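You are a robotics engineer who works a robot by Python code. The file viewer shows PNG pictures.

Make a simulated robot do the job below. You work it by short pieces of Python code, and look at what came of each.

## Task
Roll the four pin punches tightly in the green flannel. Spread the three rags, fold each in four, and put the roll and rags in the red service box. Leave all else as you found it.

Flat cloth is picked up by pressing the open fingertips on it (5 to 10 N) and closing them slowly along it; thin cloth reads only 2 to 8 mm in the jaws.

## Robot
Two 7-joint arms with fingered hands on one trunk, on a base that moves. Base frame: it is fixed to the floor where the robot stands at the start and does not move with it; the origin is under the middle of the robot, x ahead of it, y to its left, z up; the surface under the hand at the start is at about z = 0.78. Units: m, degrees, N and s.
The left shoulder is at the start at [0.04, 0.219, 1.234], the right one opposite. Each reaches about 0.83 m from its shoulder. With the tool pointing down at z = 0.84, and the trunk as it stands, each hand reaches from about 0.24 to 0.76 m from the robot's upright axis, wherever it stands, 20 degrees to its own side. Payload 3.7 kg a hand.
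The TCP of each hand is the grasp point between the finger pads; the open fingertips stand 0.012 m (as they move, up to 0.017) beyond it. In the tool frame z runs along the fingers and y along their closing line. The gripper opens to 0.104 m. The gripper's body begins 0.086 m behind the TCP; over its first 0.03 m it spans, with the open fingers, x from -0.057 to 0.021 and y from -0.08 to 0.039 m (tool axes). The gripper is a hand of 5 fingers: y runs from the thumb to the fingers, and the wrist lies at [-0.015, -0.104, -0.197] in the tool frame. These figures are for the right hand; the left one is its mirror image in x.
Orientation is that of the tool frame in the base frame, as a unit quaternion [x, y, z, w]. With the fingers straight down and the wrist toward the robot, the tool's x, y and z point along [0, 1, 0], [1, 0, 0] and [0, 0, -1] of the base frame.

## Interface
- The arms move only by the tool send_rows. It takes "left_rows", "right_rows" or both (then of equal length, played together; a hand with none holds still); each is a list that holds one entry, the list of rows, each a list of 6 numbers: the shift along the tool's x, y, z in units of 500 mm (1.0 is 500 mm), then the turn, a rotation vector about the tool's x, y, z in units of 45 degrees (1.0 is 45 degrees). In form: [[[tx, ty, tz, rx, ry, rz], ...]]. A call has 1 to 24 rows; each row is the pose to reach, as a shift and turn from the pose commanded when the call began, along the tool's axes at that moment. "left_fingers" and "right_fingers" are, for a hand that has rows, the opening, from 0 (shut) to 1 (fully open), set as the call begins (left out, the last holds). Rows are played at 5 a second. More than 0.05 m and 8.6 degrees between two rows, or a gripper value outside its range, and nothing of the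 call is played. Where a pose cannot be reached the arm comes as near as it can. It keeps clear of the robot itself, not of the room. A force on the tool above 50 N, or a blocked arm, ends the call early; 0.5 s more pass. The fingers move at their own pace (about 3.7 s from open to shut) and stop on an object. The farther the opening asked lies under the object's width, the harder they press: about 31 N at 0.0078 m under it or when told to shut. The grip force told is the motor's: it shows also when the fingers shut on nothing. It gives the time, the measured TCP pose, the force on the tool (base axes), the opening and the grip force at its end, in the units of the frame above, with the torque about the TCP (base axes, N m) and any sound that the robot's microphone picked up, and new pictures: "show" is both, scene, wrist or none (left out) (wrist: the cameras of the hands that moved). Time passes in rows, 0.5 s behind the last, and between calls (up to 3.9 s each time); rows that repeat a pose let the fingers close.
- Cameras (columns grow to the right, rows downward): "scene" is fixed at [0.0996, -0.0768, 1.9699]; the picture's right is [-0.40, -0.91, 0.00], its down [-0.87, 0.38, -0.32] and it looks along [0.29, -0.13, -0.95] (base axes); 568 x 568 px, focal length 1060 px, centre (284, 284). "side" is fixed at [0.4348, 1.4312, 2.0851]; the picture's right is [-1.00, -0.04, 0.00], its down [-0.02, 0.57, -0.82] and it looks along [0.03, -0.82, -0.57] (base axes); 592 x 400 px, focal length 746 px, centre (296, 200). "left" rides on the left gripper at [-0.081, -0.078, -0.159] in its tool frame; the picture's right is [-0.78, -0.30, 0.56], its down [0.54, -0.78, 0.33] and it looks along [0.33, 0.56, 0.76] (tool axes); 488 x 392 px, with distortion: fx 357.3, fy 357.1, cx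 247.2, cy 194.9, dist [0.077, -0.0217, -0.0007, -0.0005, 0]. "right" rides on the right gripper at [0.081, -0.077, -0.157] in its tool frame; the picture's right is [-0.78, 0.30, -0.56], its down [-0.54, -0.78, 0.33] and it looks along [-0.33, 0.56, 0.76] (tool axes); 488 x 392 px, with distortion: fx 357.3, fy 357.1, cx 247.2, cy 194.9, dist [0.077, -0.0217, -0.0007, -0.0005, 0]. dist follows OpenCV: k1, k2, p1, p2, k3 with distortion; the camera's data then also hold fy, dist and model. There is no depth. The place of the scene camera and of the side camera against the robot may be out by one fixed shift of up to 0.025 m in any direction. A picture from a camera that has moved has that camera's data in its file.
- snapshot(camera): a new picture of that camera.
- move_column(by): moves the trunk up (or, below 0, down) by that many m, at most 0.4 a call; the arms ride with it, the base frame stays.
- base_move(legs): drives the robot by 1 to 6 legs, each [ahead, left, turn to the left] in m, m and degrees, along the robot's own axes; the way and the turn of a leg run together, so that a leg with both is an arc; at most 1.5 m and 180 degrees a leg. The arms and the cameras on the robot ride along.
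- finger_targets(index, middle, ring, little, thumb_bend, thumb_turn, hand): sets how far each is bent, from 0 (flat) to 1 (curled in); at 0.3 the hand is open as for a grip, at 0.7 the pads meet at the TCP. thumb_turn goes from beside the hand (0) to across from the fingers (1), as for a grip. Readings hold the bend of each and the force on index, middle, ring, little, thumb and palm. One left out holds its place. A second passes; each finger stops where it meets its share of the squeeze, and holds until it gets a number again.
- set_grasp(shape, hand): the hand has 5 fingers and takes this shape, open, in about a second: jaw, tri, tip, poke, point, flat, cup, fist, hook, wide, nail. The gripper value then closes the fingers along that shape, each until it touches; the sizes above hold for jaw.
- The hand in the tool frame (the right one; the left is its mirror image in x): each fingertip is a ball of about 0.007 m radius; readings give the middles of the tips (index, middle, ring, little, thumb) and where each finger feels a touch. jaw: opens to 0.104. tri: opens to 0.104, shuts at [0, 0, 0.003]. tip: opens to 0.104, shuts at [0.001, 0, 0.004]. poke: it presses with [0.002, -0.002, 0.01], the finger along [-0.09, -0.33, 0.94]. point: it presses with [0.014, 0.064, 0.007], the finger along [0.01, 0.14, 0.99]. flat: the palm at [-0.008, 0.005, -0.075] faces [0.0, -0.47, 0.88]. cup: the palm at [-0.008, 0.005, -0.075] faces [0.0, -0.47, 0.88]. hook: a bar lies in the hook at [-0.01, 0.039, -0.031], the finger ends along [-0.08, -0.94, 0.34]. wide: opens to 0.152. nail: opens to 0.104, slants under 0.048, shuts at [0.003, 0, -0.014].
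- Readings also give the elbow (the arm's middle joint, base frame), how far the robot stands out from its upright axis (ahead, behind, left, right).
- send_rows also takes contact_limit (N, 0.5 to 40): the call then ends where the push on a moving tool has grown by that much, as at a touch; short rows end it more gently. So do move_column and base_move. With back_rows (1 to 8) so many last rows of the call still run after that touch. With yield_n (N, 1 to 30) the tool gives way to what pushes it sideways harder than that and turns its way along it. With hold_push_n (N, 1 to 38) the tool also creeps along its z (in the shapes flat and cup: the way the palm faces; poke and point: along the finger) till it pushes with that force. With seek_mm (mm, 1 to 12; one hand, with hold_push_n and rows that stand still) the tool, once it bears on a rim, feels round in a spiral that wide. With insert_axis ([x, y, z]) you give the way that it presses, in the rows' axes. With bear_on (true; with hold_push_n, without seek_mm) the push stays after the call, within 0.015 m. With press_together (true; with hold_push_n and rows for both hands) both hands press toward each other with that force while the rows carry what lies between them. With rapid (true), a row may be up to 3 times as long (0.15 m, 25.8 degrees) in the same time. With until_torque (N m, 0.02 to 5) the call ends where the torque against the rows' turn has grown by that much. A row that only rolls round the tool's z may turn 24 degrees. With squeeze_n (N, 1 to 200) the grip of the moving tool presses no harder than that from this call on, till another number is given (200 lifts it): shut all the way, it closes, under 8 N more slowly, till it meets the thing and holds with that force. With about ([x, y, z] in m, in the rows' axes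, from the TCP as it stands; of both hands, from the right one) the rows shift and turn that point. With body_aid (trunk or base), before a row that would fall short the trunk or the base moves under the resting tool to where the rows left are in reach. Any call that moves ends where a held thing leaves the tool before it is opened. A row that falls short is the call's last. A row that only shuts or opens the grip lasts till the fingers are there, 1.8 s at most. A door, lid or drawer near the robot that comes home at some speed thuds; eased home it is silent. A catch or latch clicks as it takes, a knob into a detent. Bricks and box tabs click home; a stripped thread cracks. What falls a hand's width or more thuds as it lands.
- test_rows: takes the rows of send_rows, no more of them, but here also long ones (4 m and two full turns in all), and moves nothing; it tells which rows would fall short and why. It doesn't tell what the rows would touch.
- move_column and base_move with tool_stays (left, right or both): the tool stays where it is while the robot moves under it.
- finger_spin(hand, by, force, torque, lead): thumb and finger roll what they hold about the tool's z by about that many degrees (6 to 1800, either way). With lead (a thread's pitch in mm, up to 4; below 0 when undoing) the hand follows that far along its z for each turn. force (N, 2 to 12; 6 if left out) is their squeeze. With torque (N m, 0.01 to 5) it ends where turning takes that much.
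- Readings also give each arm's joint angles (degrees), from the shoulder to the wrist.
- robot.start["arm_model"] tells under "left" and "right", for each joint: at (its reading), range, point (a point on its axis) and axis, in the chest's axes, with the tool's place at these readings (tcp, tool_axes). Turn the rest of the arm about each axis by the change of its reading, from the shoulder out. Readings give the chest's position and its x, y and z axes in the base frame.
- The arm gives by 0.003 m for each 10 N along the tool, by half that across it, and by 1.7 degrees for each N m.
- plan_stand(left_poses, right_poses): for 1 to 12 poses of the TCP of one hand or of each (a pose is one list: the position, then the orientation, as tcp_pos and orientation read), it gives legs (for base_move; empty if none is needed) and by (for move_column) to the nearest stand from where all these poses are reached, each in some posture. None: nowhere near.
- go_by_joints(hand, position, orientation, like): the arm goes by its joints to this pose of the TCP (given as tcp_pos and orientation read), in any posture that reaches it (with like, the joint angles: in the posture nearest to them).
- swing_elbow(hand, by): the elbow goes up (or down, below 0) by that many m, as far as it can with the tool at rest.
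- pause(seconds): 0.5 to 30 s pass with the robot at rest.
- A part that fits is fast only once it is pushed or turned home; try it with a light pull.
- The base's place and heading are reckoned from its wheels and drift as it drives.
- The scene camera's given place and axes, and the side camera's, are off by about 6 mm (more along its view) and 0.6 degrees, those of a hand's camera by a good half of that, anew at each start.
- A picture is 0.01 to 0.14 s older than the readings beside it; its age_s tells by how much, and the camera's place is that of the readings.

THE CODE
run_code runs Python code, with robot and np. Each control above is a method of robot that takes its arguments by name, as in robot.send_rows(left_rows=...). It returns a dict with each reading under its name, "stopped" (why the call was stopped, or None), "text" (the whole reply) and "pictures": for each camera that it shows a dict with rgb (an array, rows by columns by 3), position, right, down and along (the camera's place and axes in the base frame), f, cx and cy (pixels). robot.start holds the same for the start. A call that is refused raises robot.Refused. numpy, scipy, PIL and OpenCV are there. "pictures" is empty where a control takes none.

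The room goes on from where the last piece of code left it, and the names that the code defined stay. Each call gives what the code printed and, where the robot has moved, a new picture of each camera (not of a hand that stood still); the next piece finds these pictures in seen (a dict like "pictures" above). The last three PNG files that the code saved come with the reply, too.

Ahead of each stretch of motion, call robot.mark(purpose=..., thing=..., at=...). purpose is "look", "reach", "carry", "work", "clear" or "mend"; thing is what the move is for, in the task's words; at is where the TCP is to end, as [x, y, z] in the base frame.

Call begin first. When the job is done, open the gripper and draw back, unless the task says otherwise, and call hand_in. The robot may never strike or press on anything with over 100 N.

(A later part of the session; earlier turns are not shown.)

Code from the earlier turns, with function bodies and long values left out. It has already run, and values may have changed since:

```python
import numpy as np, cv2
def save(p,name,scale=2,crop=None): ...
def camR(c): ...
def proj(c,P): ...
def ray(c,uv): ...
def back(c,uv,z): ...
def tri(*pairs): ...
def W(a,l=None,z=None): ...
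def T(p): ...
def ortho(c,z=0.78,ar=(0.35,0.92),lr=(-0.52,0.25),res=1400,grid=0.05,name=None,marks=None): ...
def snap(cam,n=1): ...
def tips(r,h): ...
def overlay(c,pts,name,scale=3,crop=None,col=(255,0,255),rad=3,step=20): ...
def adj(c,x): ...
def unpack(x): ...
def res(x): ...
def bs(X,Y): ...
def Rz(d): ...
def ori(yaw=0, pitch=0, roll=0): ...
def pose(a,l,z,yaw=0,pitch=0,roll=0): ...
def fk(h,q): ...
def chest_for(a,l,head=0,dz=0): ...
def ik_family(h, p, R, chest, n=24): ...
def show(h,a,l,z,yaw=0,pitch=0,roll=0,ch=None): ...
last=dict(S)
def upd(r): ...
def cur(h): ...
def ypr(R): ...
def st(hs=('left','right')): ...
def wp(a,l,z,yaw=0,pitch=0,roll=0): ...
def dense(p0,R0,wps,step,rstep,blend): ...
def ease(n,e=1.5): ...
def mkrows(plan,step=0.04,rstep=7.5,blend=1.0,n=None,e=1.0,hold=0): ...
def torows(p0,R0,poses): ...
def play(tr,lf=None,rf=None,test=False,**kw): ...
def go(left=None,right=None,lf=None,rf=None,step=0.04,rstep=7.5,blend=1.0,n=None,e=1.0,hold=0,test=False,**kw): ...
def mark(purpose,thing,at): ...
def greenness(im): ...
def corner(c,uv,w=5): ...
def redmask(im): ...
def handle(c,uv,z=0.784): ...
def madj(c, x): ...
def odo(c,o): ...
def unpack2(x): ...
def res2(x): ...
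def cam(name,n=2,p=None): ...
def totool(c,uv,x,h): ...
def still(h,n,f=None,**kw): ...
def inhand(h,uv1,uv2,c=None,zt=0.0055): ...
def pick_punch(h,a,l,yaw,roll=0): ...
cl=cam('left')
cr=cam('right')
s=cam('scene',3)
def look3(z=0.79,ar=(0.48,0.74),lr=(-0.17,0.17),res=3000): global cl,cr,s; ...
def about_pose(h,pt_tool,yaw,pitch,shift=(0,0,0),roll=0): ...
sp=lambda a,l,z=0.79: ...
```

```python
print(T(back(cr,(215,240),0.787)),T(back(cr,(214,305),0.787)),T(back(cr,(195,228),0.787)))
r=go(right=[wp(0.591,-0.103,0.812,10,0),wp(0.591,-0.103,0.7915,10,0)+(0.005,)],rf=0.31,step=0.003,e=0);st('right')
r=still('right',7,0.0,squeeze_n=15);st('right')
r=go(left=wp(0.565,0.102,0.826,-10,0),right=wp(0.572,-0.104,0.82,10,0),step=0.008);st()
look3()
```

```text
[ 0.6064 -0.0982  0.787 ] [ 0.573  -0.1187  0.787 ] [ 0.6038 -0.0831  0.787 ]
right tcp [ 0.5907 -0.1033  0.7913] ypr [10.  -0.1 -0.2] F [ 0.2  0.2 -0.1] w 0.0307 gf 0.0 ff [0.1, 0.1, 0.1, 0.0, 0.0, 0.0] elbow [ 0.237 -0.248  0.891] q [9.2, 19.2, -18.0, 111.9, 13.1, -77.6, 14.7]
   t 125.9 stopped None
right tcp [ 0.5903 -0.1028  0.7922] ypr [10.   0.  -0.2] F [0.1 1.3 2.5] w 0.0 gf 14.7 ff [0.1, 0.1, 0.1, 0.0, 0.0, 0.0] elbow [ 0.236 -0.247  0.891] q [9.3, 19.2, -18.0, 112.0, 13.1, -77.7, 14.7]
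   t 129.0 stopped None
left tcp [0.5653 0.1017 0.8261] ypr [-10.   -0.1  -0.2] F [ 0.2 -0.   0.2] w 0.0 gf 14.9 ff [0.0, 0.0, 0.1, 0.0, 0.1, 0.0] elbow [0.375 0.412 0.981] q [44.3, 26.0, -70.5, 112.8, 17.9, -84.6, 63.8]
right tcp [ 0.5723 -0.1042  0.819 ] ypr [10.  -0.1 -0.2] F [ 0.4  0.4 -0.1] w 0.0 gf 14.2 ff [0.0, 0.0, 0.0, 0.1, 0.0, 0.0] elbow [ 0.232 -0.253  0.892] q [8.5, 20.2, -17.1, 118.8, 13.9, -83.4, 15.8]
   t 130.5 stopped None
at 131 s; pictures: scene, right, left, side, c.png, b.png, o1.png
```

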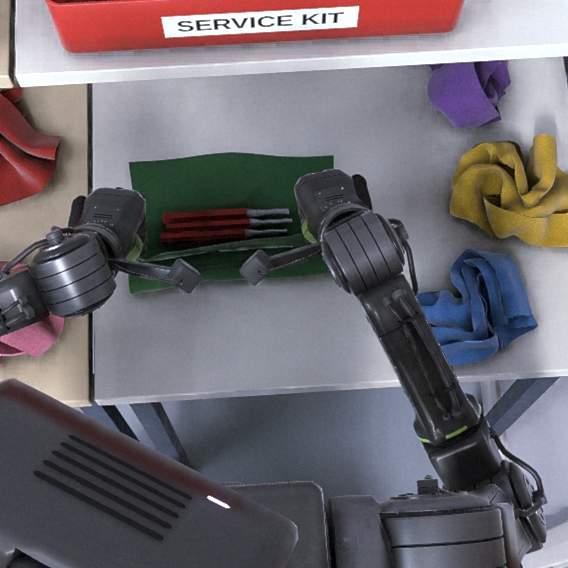

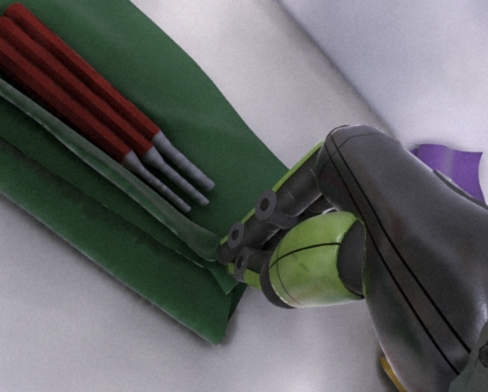

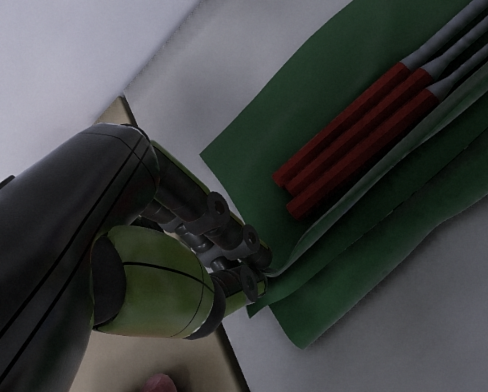

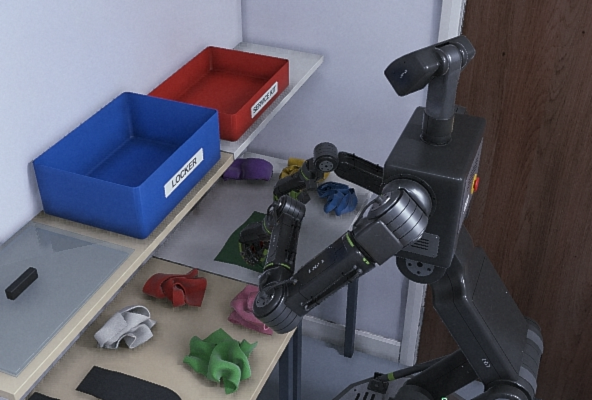

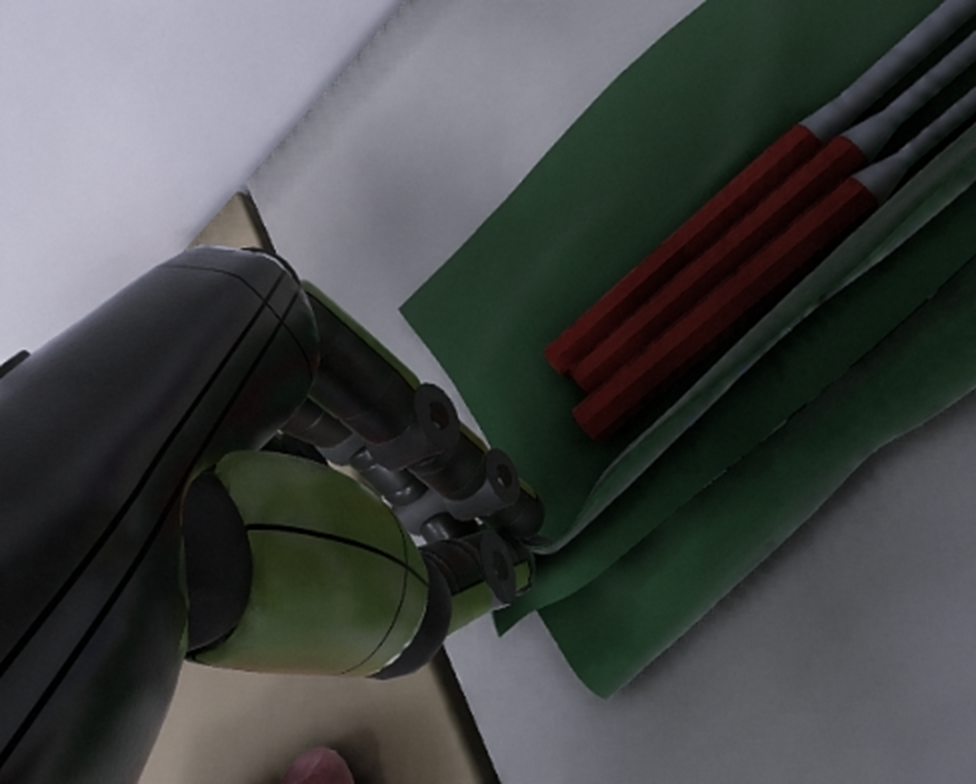

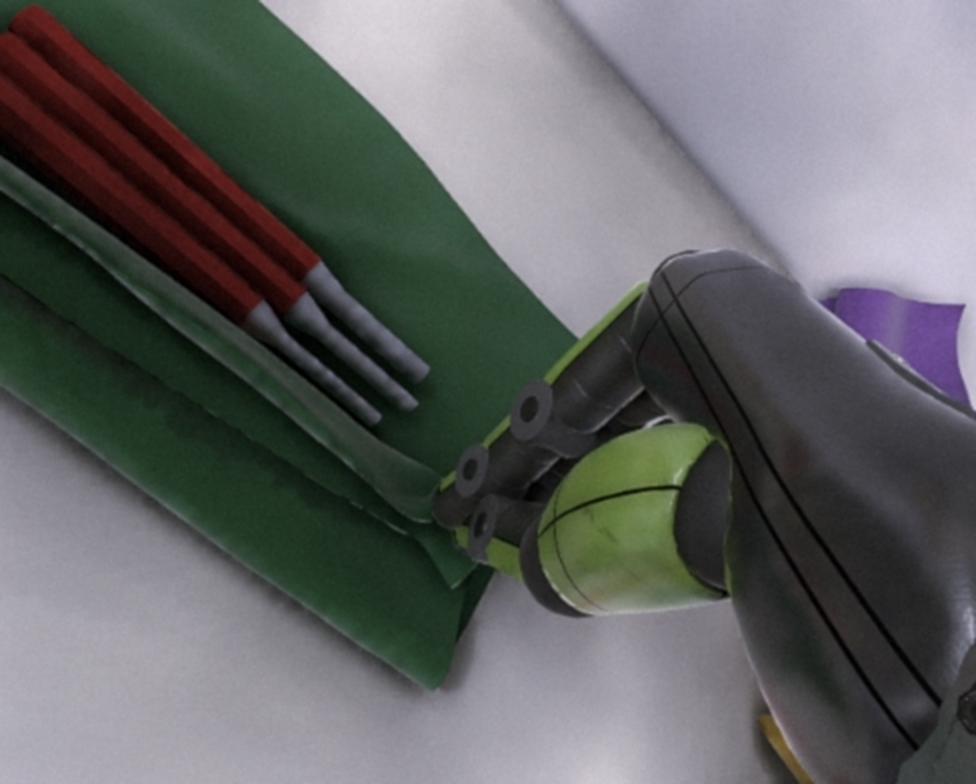

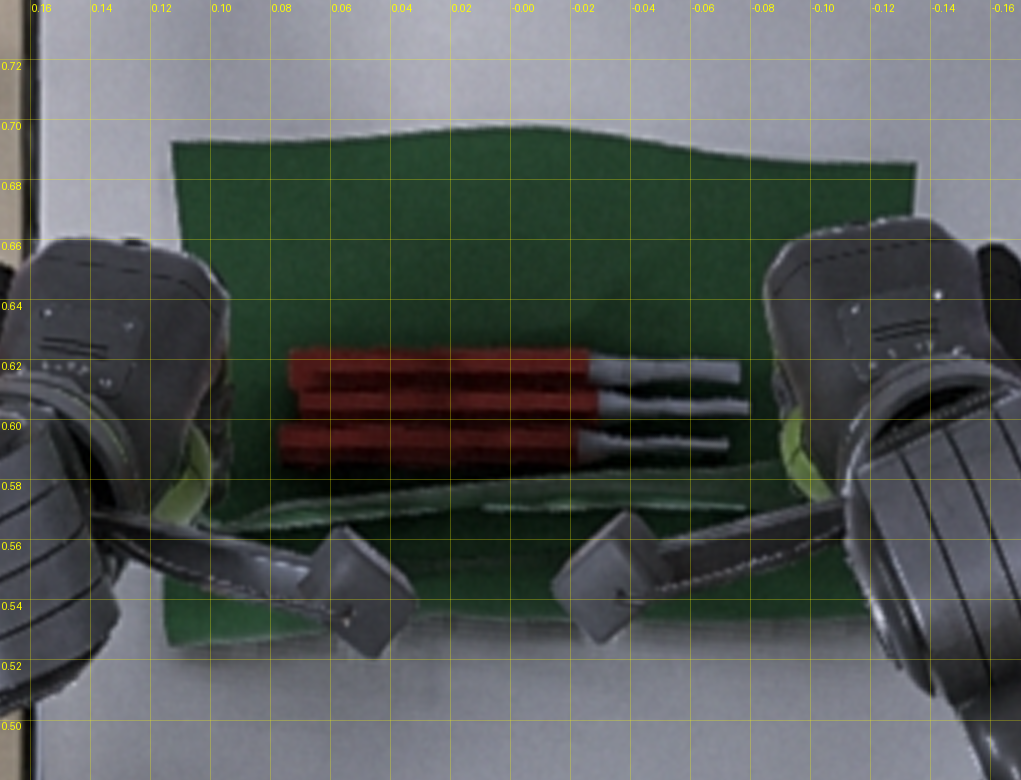

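```python
mark('mend','green flannel',[0.46,-0.103,0.795])
r=go(left=[wp(0.525,0.103,0.842,-10,0),wp(0.475,0.104,0.82,-10,0),wp(0.455,0.104,0.80,-10,0)],right=[wp(0.53,-0.105,0.837,10,0),wp(0.48,-0.106,0.815,10,0),wp(0.46,-0.106,0.796,10,0)],step=0.014);st()
look3(ar=(0.39,0.72))
```

```text
left tcp [0.4545 0.1037 0.8008] ypr [-10.   -0.2  -0.3] F [ 1.2 -0.7  1.1] w 0.0 gf 14.5 ff [0.1, 0.1, 0.0, 0.0, 0.0, 0.0] elbow [0.329 0.426 0.95 ] q [33.9, 29.0, -78.9, 127.7, 4.0, -92.5, 72.9]
right tcp [ 0.4597 -0.1063  0.7967] ypr [ 9.9 -0.1 -0.1] F [0.2 0.6 0. ] w 0.0 gf 14.8 ff [0.0, 0.0, 0.1, 0.0, 0.1, 0.0] elbow [ 0.117 -0.272  0.898] q [-14.2, 23.7, -15.7, 135.3, 7.0, -78.1, 19.1]
   t 133.3 stopped None
at 133 s; pictures: scene, right, left, side, c.png, b.png, o1.png
```

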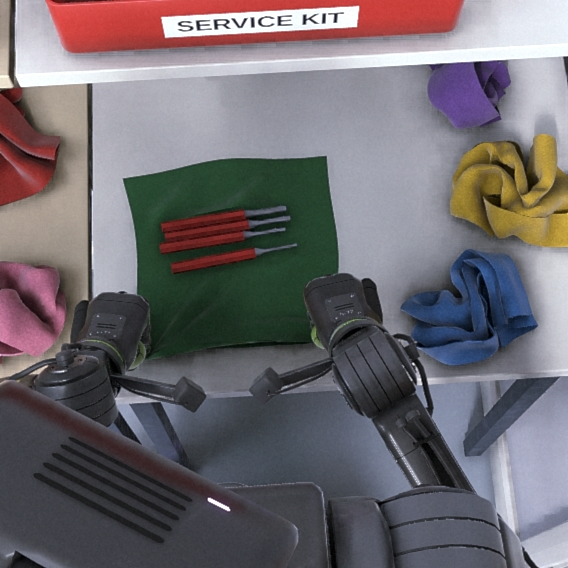

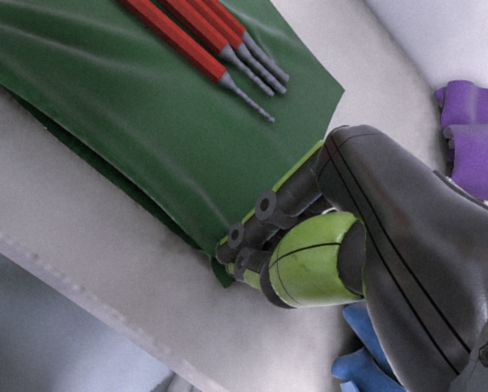

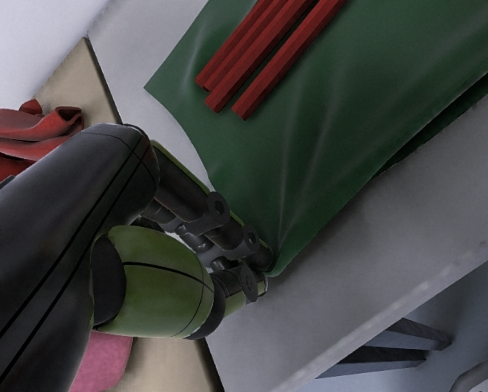

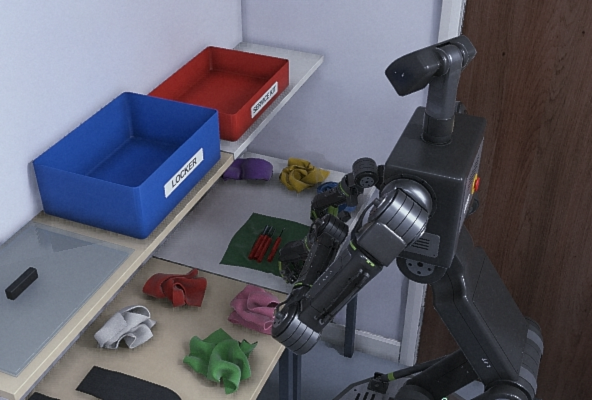

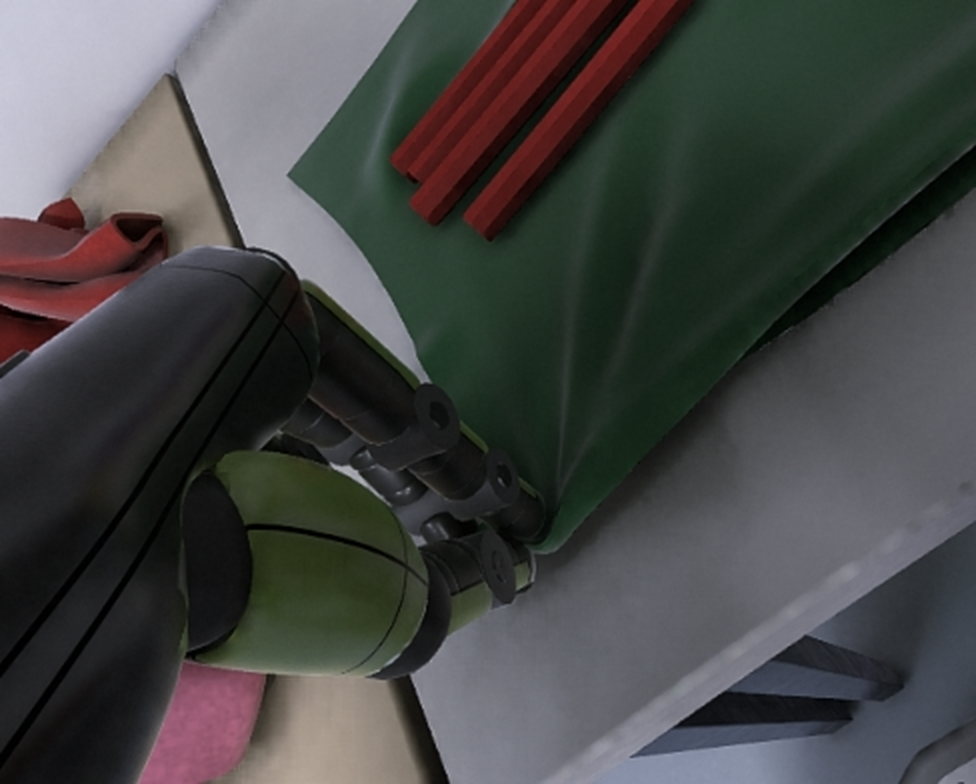

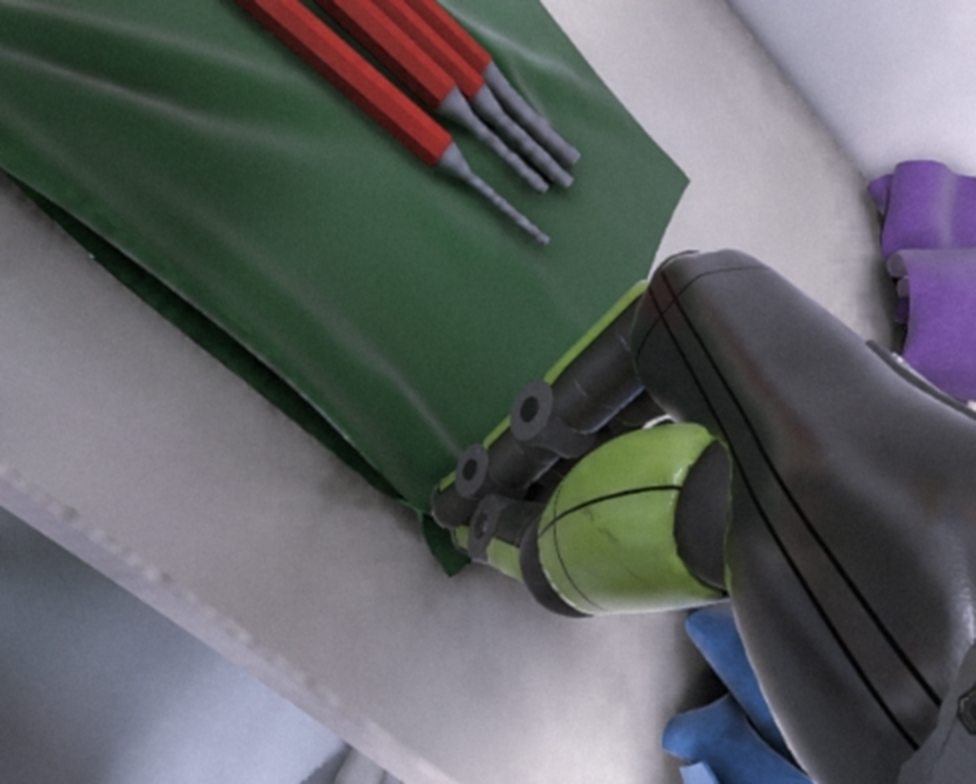

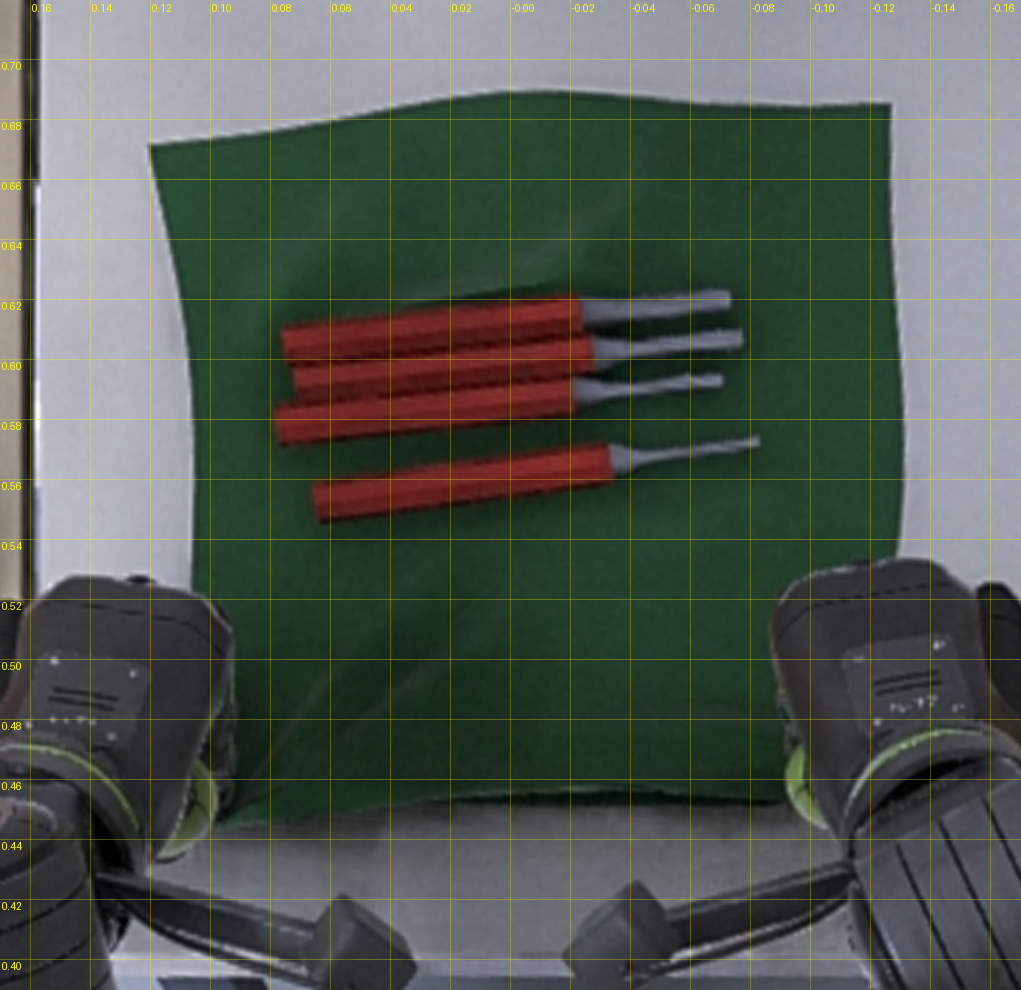

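```python
r=go(left=wp(0.478,0.102,0.838,-10,0),right=wp(0.478,-0.104,0.833,10,0),step=0.014);st()
look3(ar=(0.39,0.72))
```

```text
left tcp [0.4773 0.1021 0.8374] ypr [-10.   -0.    0.2] F [ 0.  -0.1  0. ] w 0.0 gf 15.0 ff [0.0, 0.1, 0.1, 0.0, 0.0, 0.0] elbow [0.352 0.418 0.964] q [38.9, 27.4, -75.1, 128.6, 10.4, -96.5, 70.5]
right tcp [ 0.4782 -0.1041  0.8325] ypr [ 9.9 -0.   0.3] F [ 0.   0.5 -0.6] w 0.0 gf 14.7 ff [0.0, 0.1, 0.0, 0.0, 0.1, 0.1] elbow [ 0.153 -0.268  0.893] q [-6.9, 22.8, -15.0, 137.2, 10.7, -86.7, 18.9]
   t 134.8 stopped None
at 135 s; pictures: scene, right, left, side, c.png, b.png, o1.png
```

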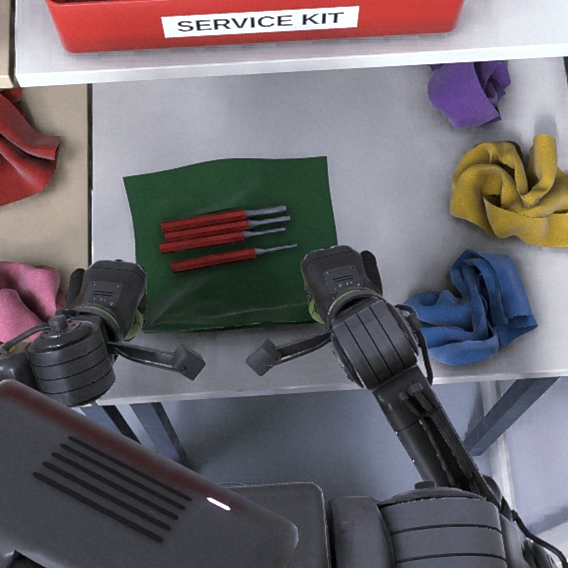

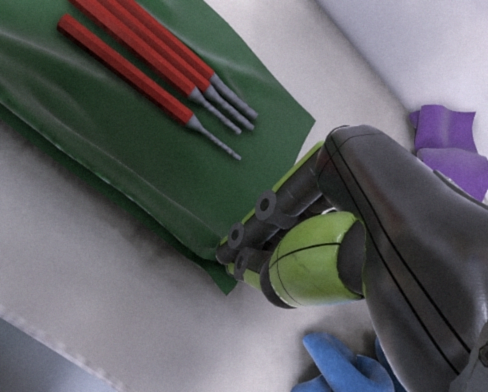

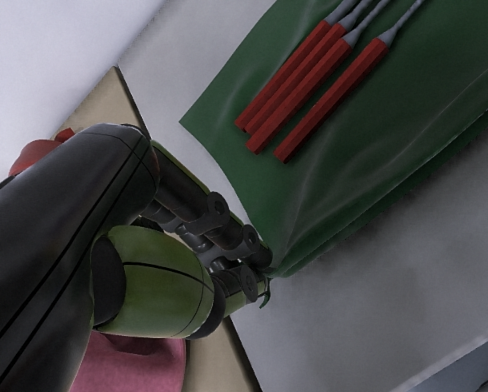

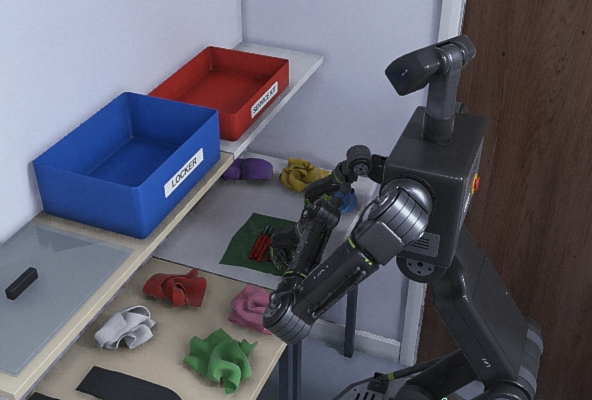

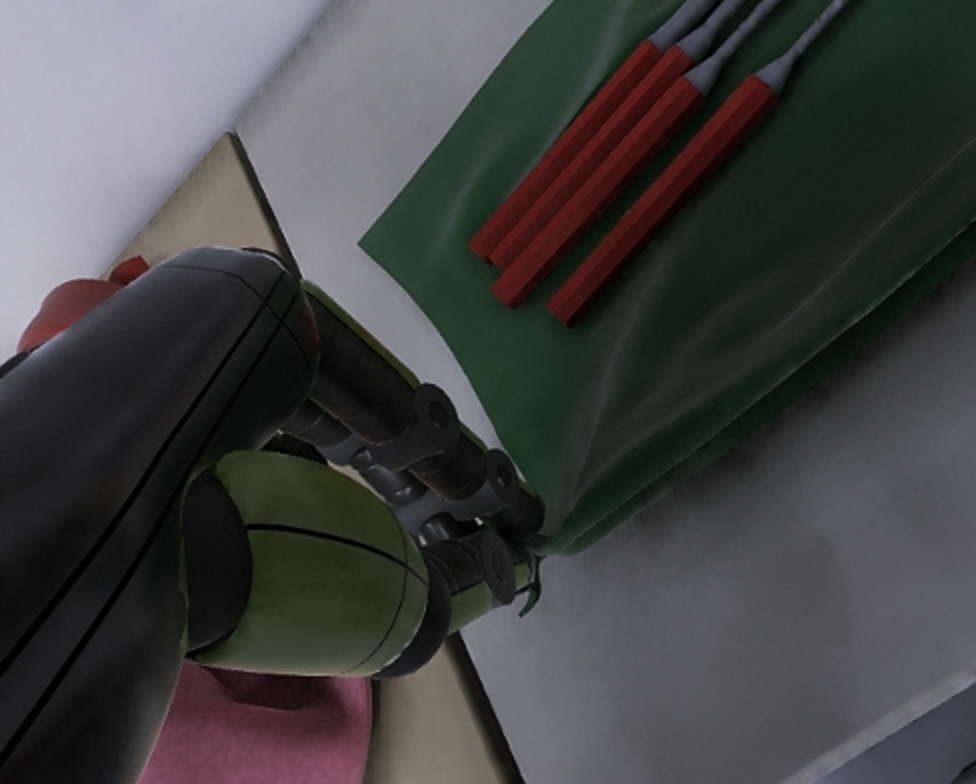

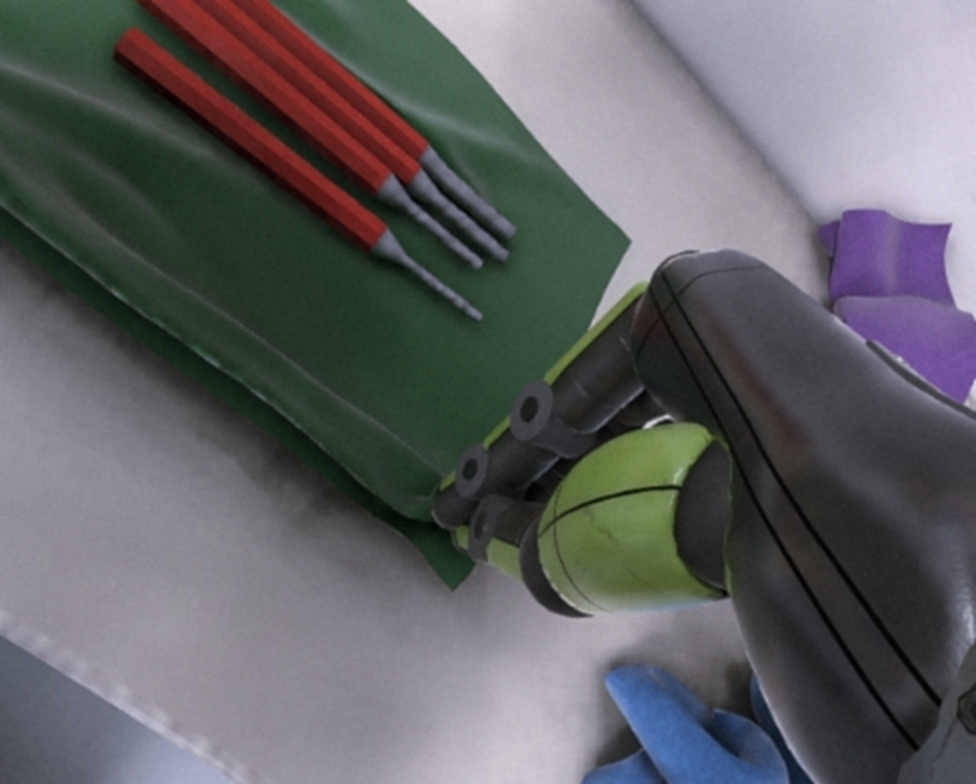

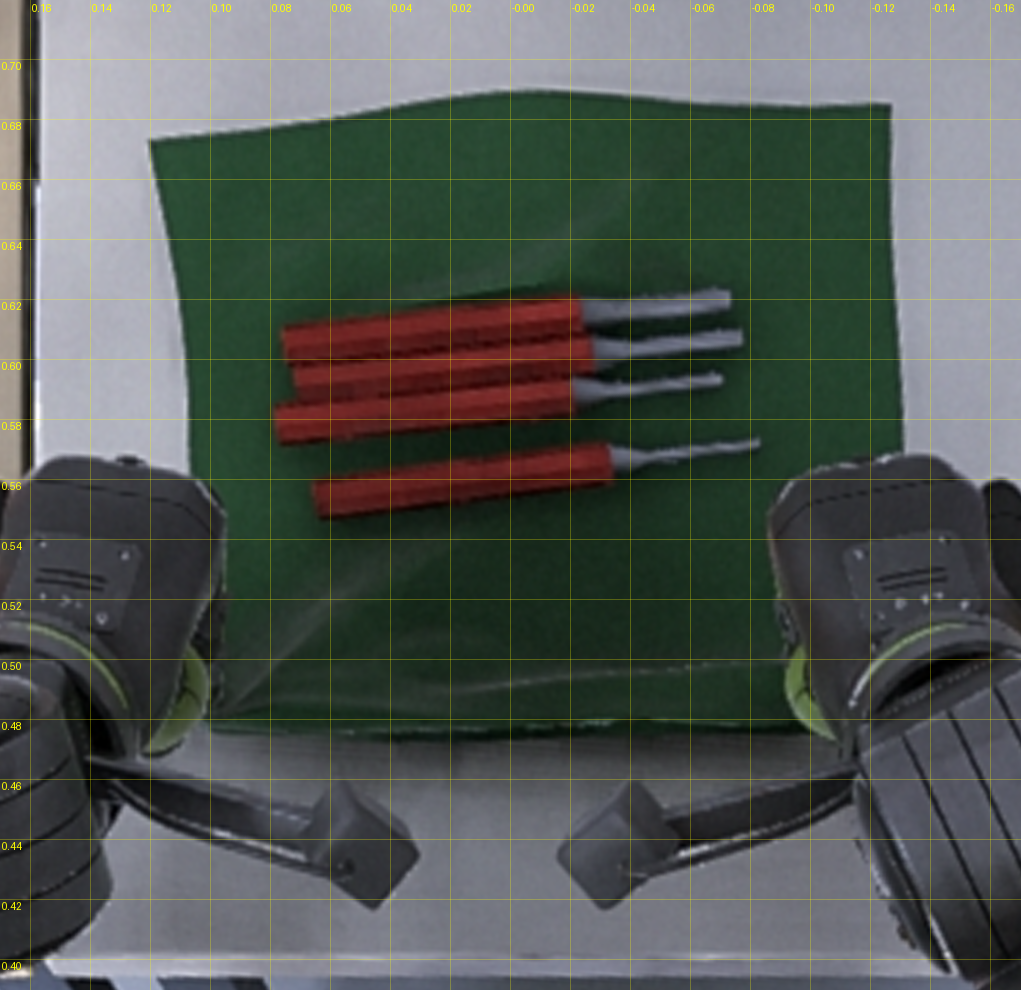

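```python
r=go(left=wp(0.505,0.102,0.803,-10,-10),right=wp(0.505,-0.104,0.798,10,-10),step=0.012);
r=go(left=wp(0.508,0.102,0.806,-10,-10),right=wp(0.508,-0.104,0.801,10,-10),lf=0.3,rf=0.3,n=4,e=0)
mark('reach','green flannel',[0.655,-0.10,0.79])
r=go(left=[wp(0.512,0.102,0.84,-10,-8)+(0.02,),wp(0.63,0.102,0.835,-9,0),wp(0.645,0.099,0.806,-8,0)+(0.015,)],right=[wp(0.512,-0.104,0.835,10,-8)+(0.02,),wp(0.64,-0.104,0.83,12,0),wp(0.654,-0.103,0.802,12,0)+(0.015,)],lf=0.31,rf=0.31);st()
look3(ar=(0.39,0.72))
```

```text
left tcp [0.6456 0.0984 0.8056] ypr [-7.9  0.1  0.1] F [-0.1 -0.1  0.2] w 0.0315 gf 0.0 ff [0.0, 0.1, 0.0, 0.1, 0.0, 0.0] elbow [0.394 0.381 0.985] q [47.3, 20.0, -67.5, 93.6, 19.7, -75.0, 57.5]
right tcp [ 0.6537 -0.1021  0.8031] ypr [12.4  0.1  0.2] F [0.2 0.4 0. ] w 0.0307 gf 0.0 ff [0.0, 0.0, 0.0, 0.1, 0.0, 0.0] elbow [ 0.292 -0.233  0.905] q [20.0, 16.5, -17.6, 99.3, 17.4, -76.0, 8.6]
   t 140.0 stopped None
at 140 s; pictures: scene, right, left, side, c.png, b.png, o1.png
```

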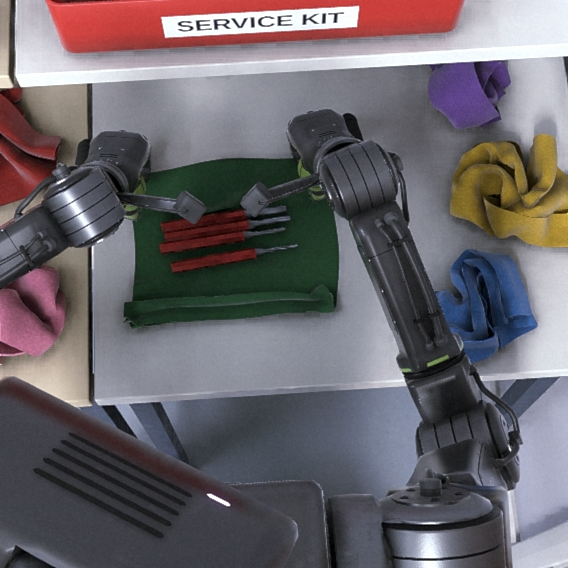

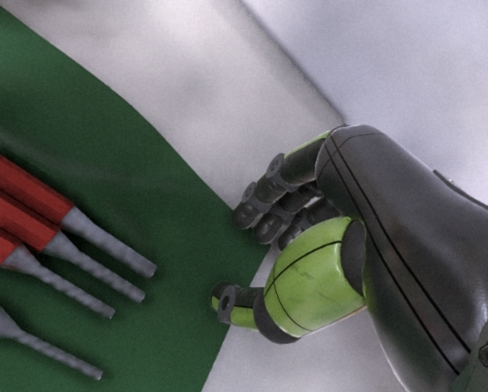

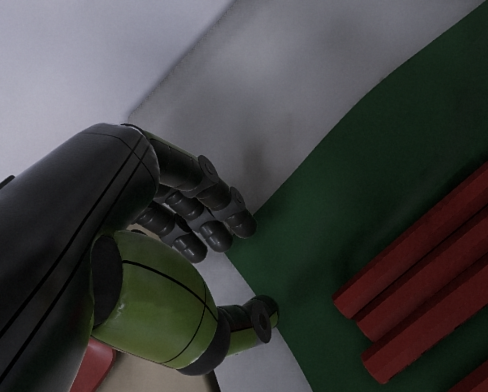

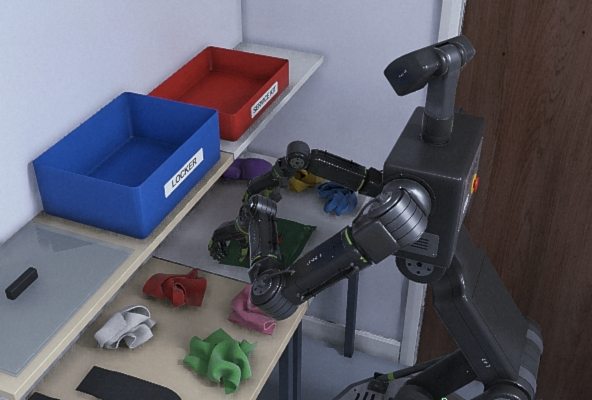

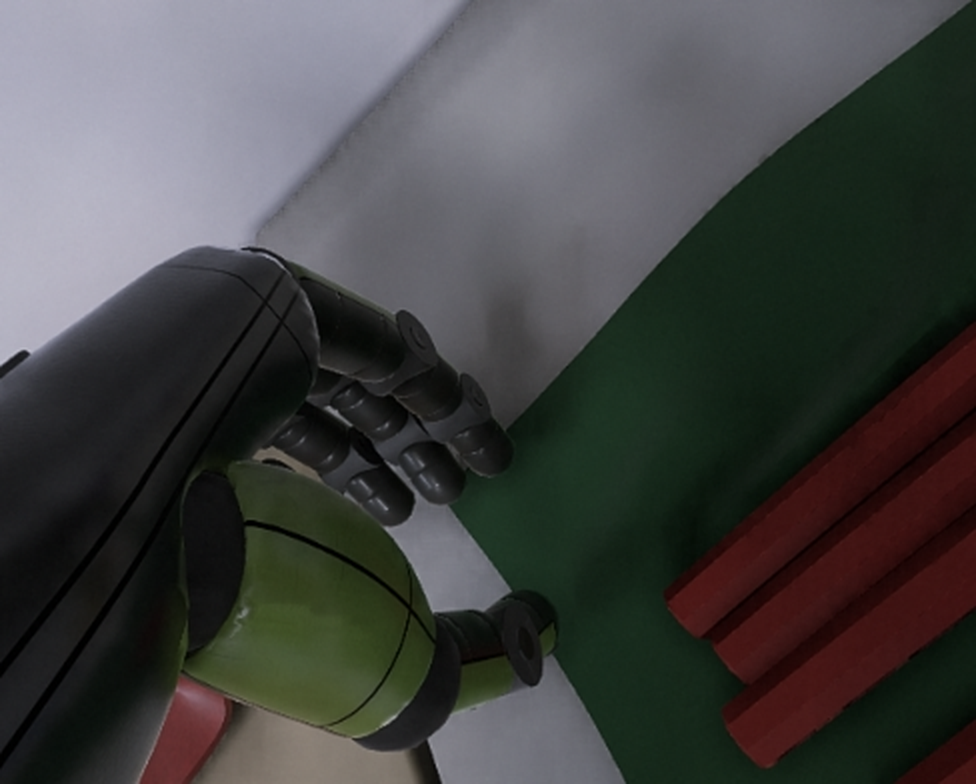

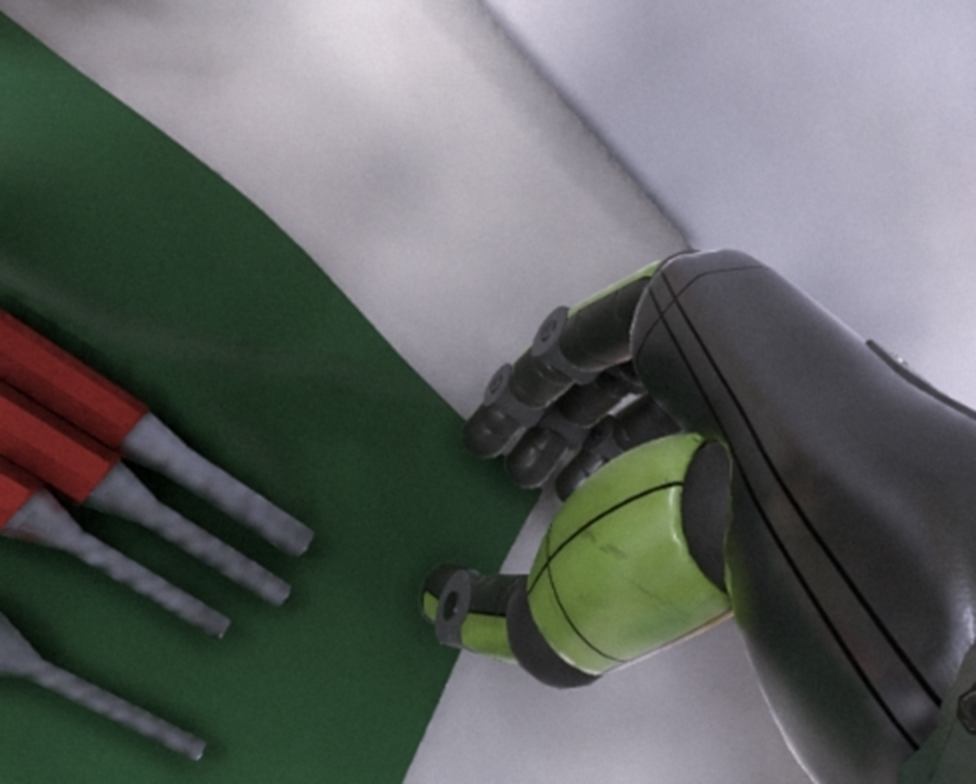

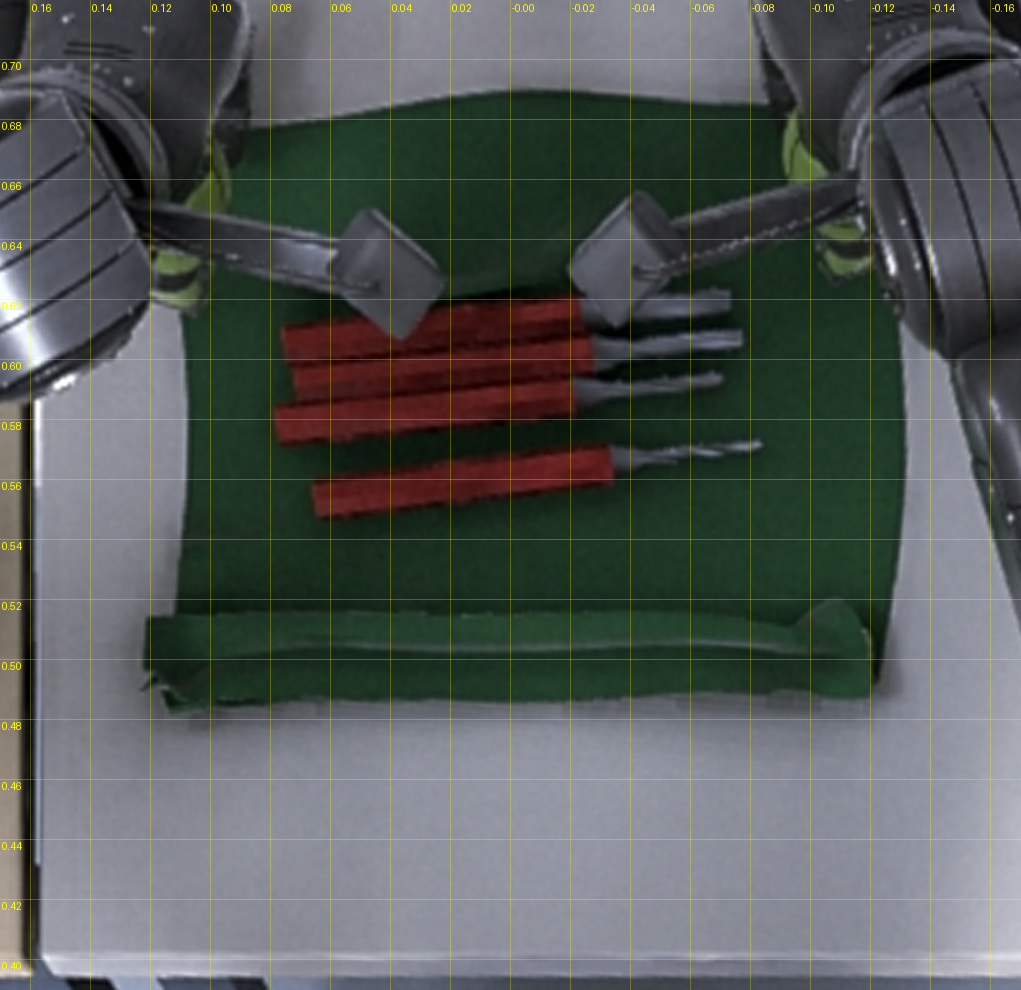

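```python
s=cam('scene',6);overlay(s,None,'a.png',5,crop=(110,270,350,340),step=10)
ortho(cl,0.783,ar=(0.58,0.72),lr=(0.0,0.16),res=5000,grid=0.02,name='o1.png',marks=T(tips(last,'left').T).T.tolist());ortho(cr,0.779,ar=(0.58,0.72),lr=(-0.16,0.0),res=5000,grid=0.02,name='o2.png',marks=T(tips(last,'right').T).T.tolist());
```

```text
at 140 s; pictures: a.png, o1.png, o2.png
```

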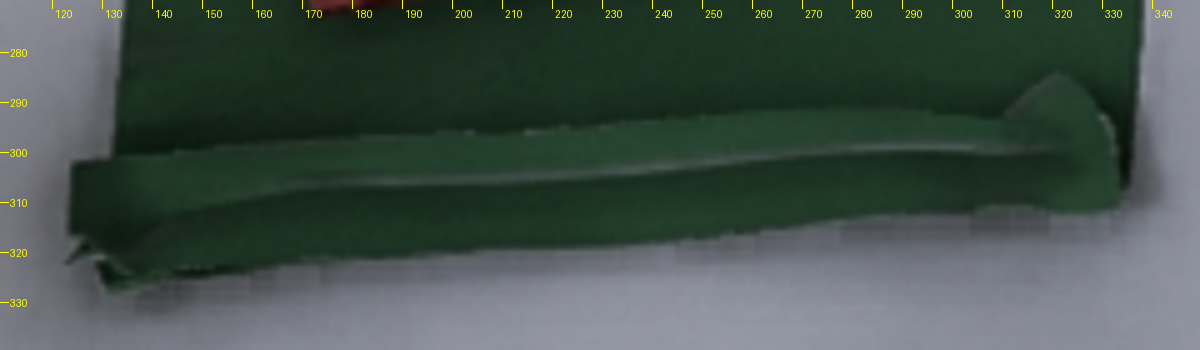

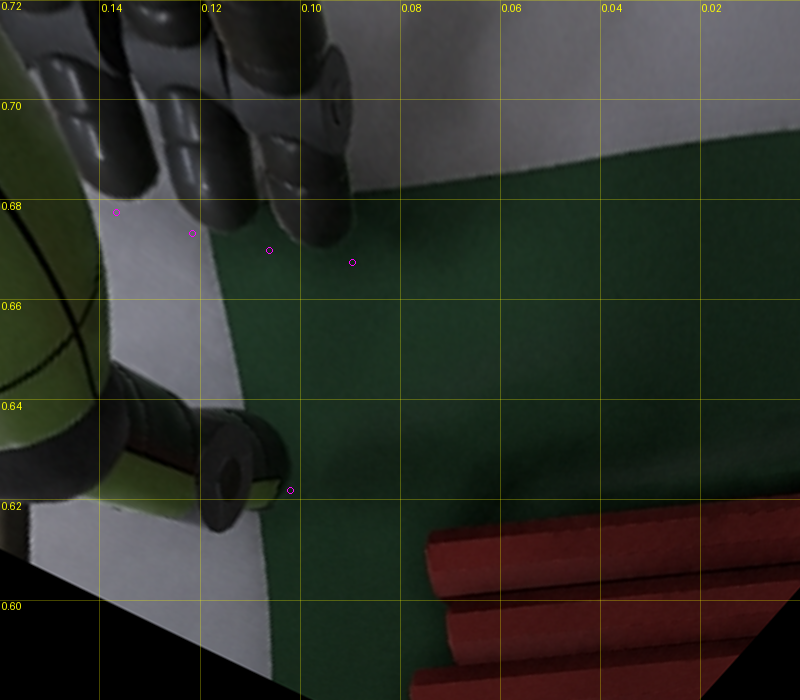

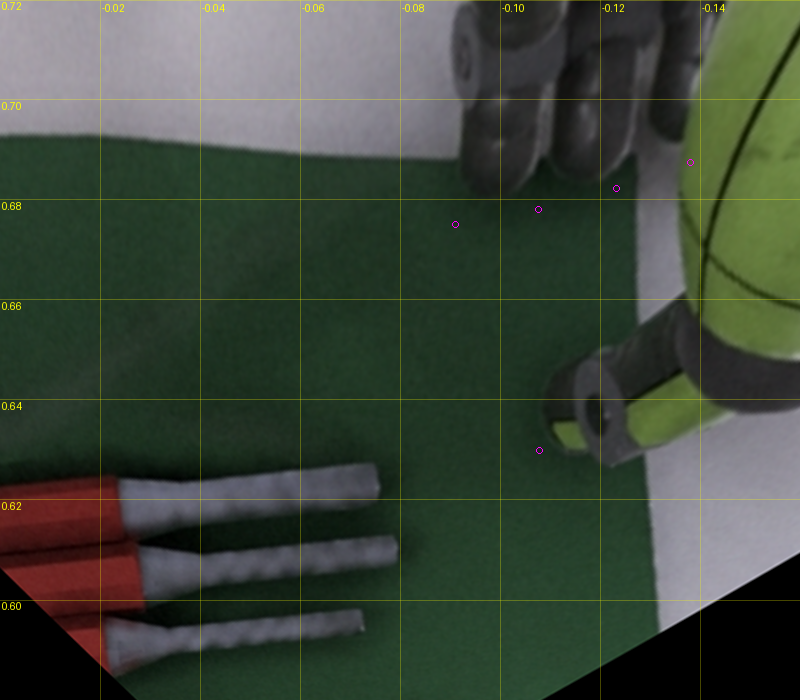

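```python
mark('work','green flannel',[0.645,-0.10,0.79])
r=go(left=wp(0.647,0.0955,0.7965,-8,0),right=wp(0.656,-0.101,0.7915,12,0),step=0.006,e=0)
r=still(['left','right'],3,None,hold_push_n=6);st()
rows=[[[0,-0.011*min(1,(i+1)/5)/0.5,0,0,0,0] for i in range(8)]]
r=upd(robot.send_rows(left_rows=rows,right_rows=rows,left_fingers=0.0,right_fingers=0.0,hold_push_n=6,squeeze_n=18));st()
mark('work','green flannel',[0.735,-0.10,0.80])
r=go(left=[wp(0.642,0.095,0.803,-10,0)+(0.004,),wp(0.735,0.097,0.803,-11,0)],right=[wp(0.650,-0.103,0.798,12,0)+(0.004,),wp(0.733,-0.103,0.798,11,0)],step=0.012);st()
look3(ar=(0.50,0.80))
```

```text
left tcp [0.6469 0.0954 0.794 ] ypr [-7.9  0.4  0. ] F [-0.6  0.4  6.8] w 0.032 gf 0.1 ff [0.0, 0.0, 0.1, 0.1, 0.0, 0.0] elbow [0.392 0.377 0.981] q [46.5, 19.2, -67.9, 91.5, 18.4, -73.0, 57.6]
right tcp [ 0.6566 -0.1013  0.7892] ypr [11.9  0.3 -0.3] F [0.  0.4 5.9] w 0.0309 gf 0.1 ff [0.0, 0.1, 0.0, 0.1, 0.0, 0.1] elbow [ 0.291 -0.229  0.904] q [19.6, 15.9, -18.1, 96.8, 16.0, -73.3, 8.7]
   t 141.6 stopped None
left tcp [0.6372 0.0963 0.7947] ypr [-7.9  0.4 -0.1] F [-0.2 -0.9  6.3] w 0.0 gf 18.4 ff [0.1, 0.0, 0.0, 0.0, 0.0, 0.1] elbow [0.389 0.381 0.979] q [45.6, 20.0, -67.9, 93.9, 17.8, -74.2, 58.4]
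right tcp [ 0.645  -0.1013  0.7896] ypr [12.   0.2 -0.1] F [-0.4  2.4  5.6] w 0.0 gf 17.8 ff [0.1, 0.1, 0.1, 0.0, 0.3, 0.1] elbow [ 0.281 -0.233  0.901] q [17.8, 16.5, -17.9, 99.5, 16.0, -74.1, 9.2]
   t 143.7 stopped None
left tcp [0.7332 0.0953 0.7993] ypr [-11.   -0.4  -0.2] F [-0.5 -3.5  0.1] w 0.0 gf 17.8 ff [0.0, 0.0, 0.0, 0.0, 0.0, 0.0] elbow [0.425 0.338 1.008] q [54.0, 12.0, -64.7, 68.8, 27.5, -62.0, 43.1]
right tcp [ 0.7331 -0.1048  0.7944] ypr [10.6 -0.2  0.1] F [-0.5  3.7 -0.2] w 0.0 gf 18.2 ff [0.0, 0.0, 0.0, 0.1, 0.0, 0.1] elbow [ 0.353 -0.211  0.934] q [32.5, 12.4, -18.5, 77.7, 17.5, -68.6, 5.4]
   t 146.7 stopped None
at 147 s; pictures: scene, right, left, side, c.png, b.png, o1.png
```

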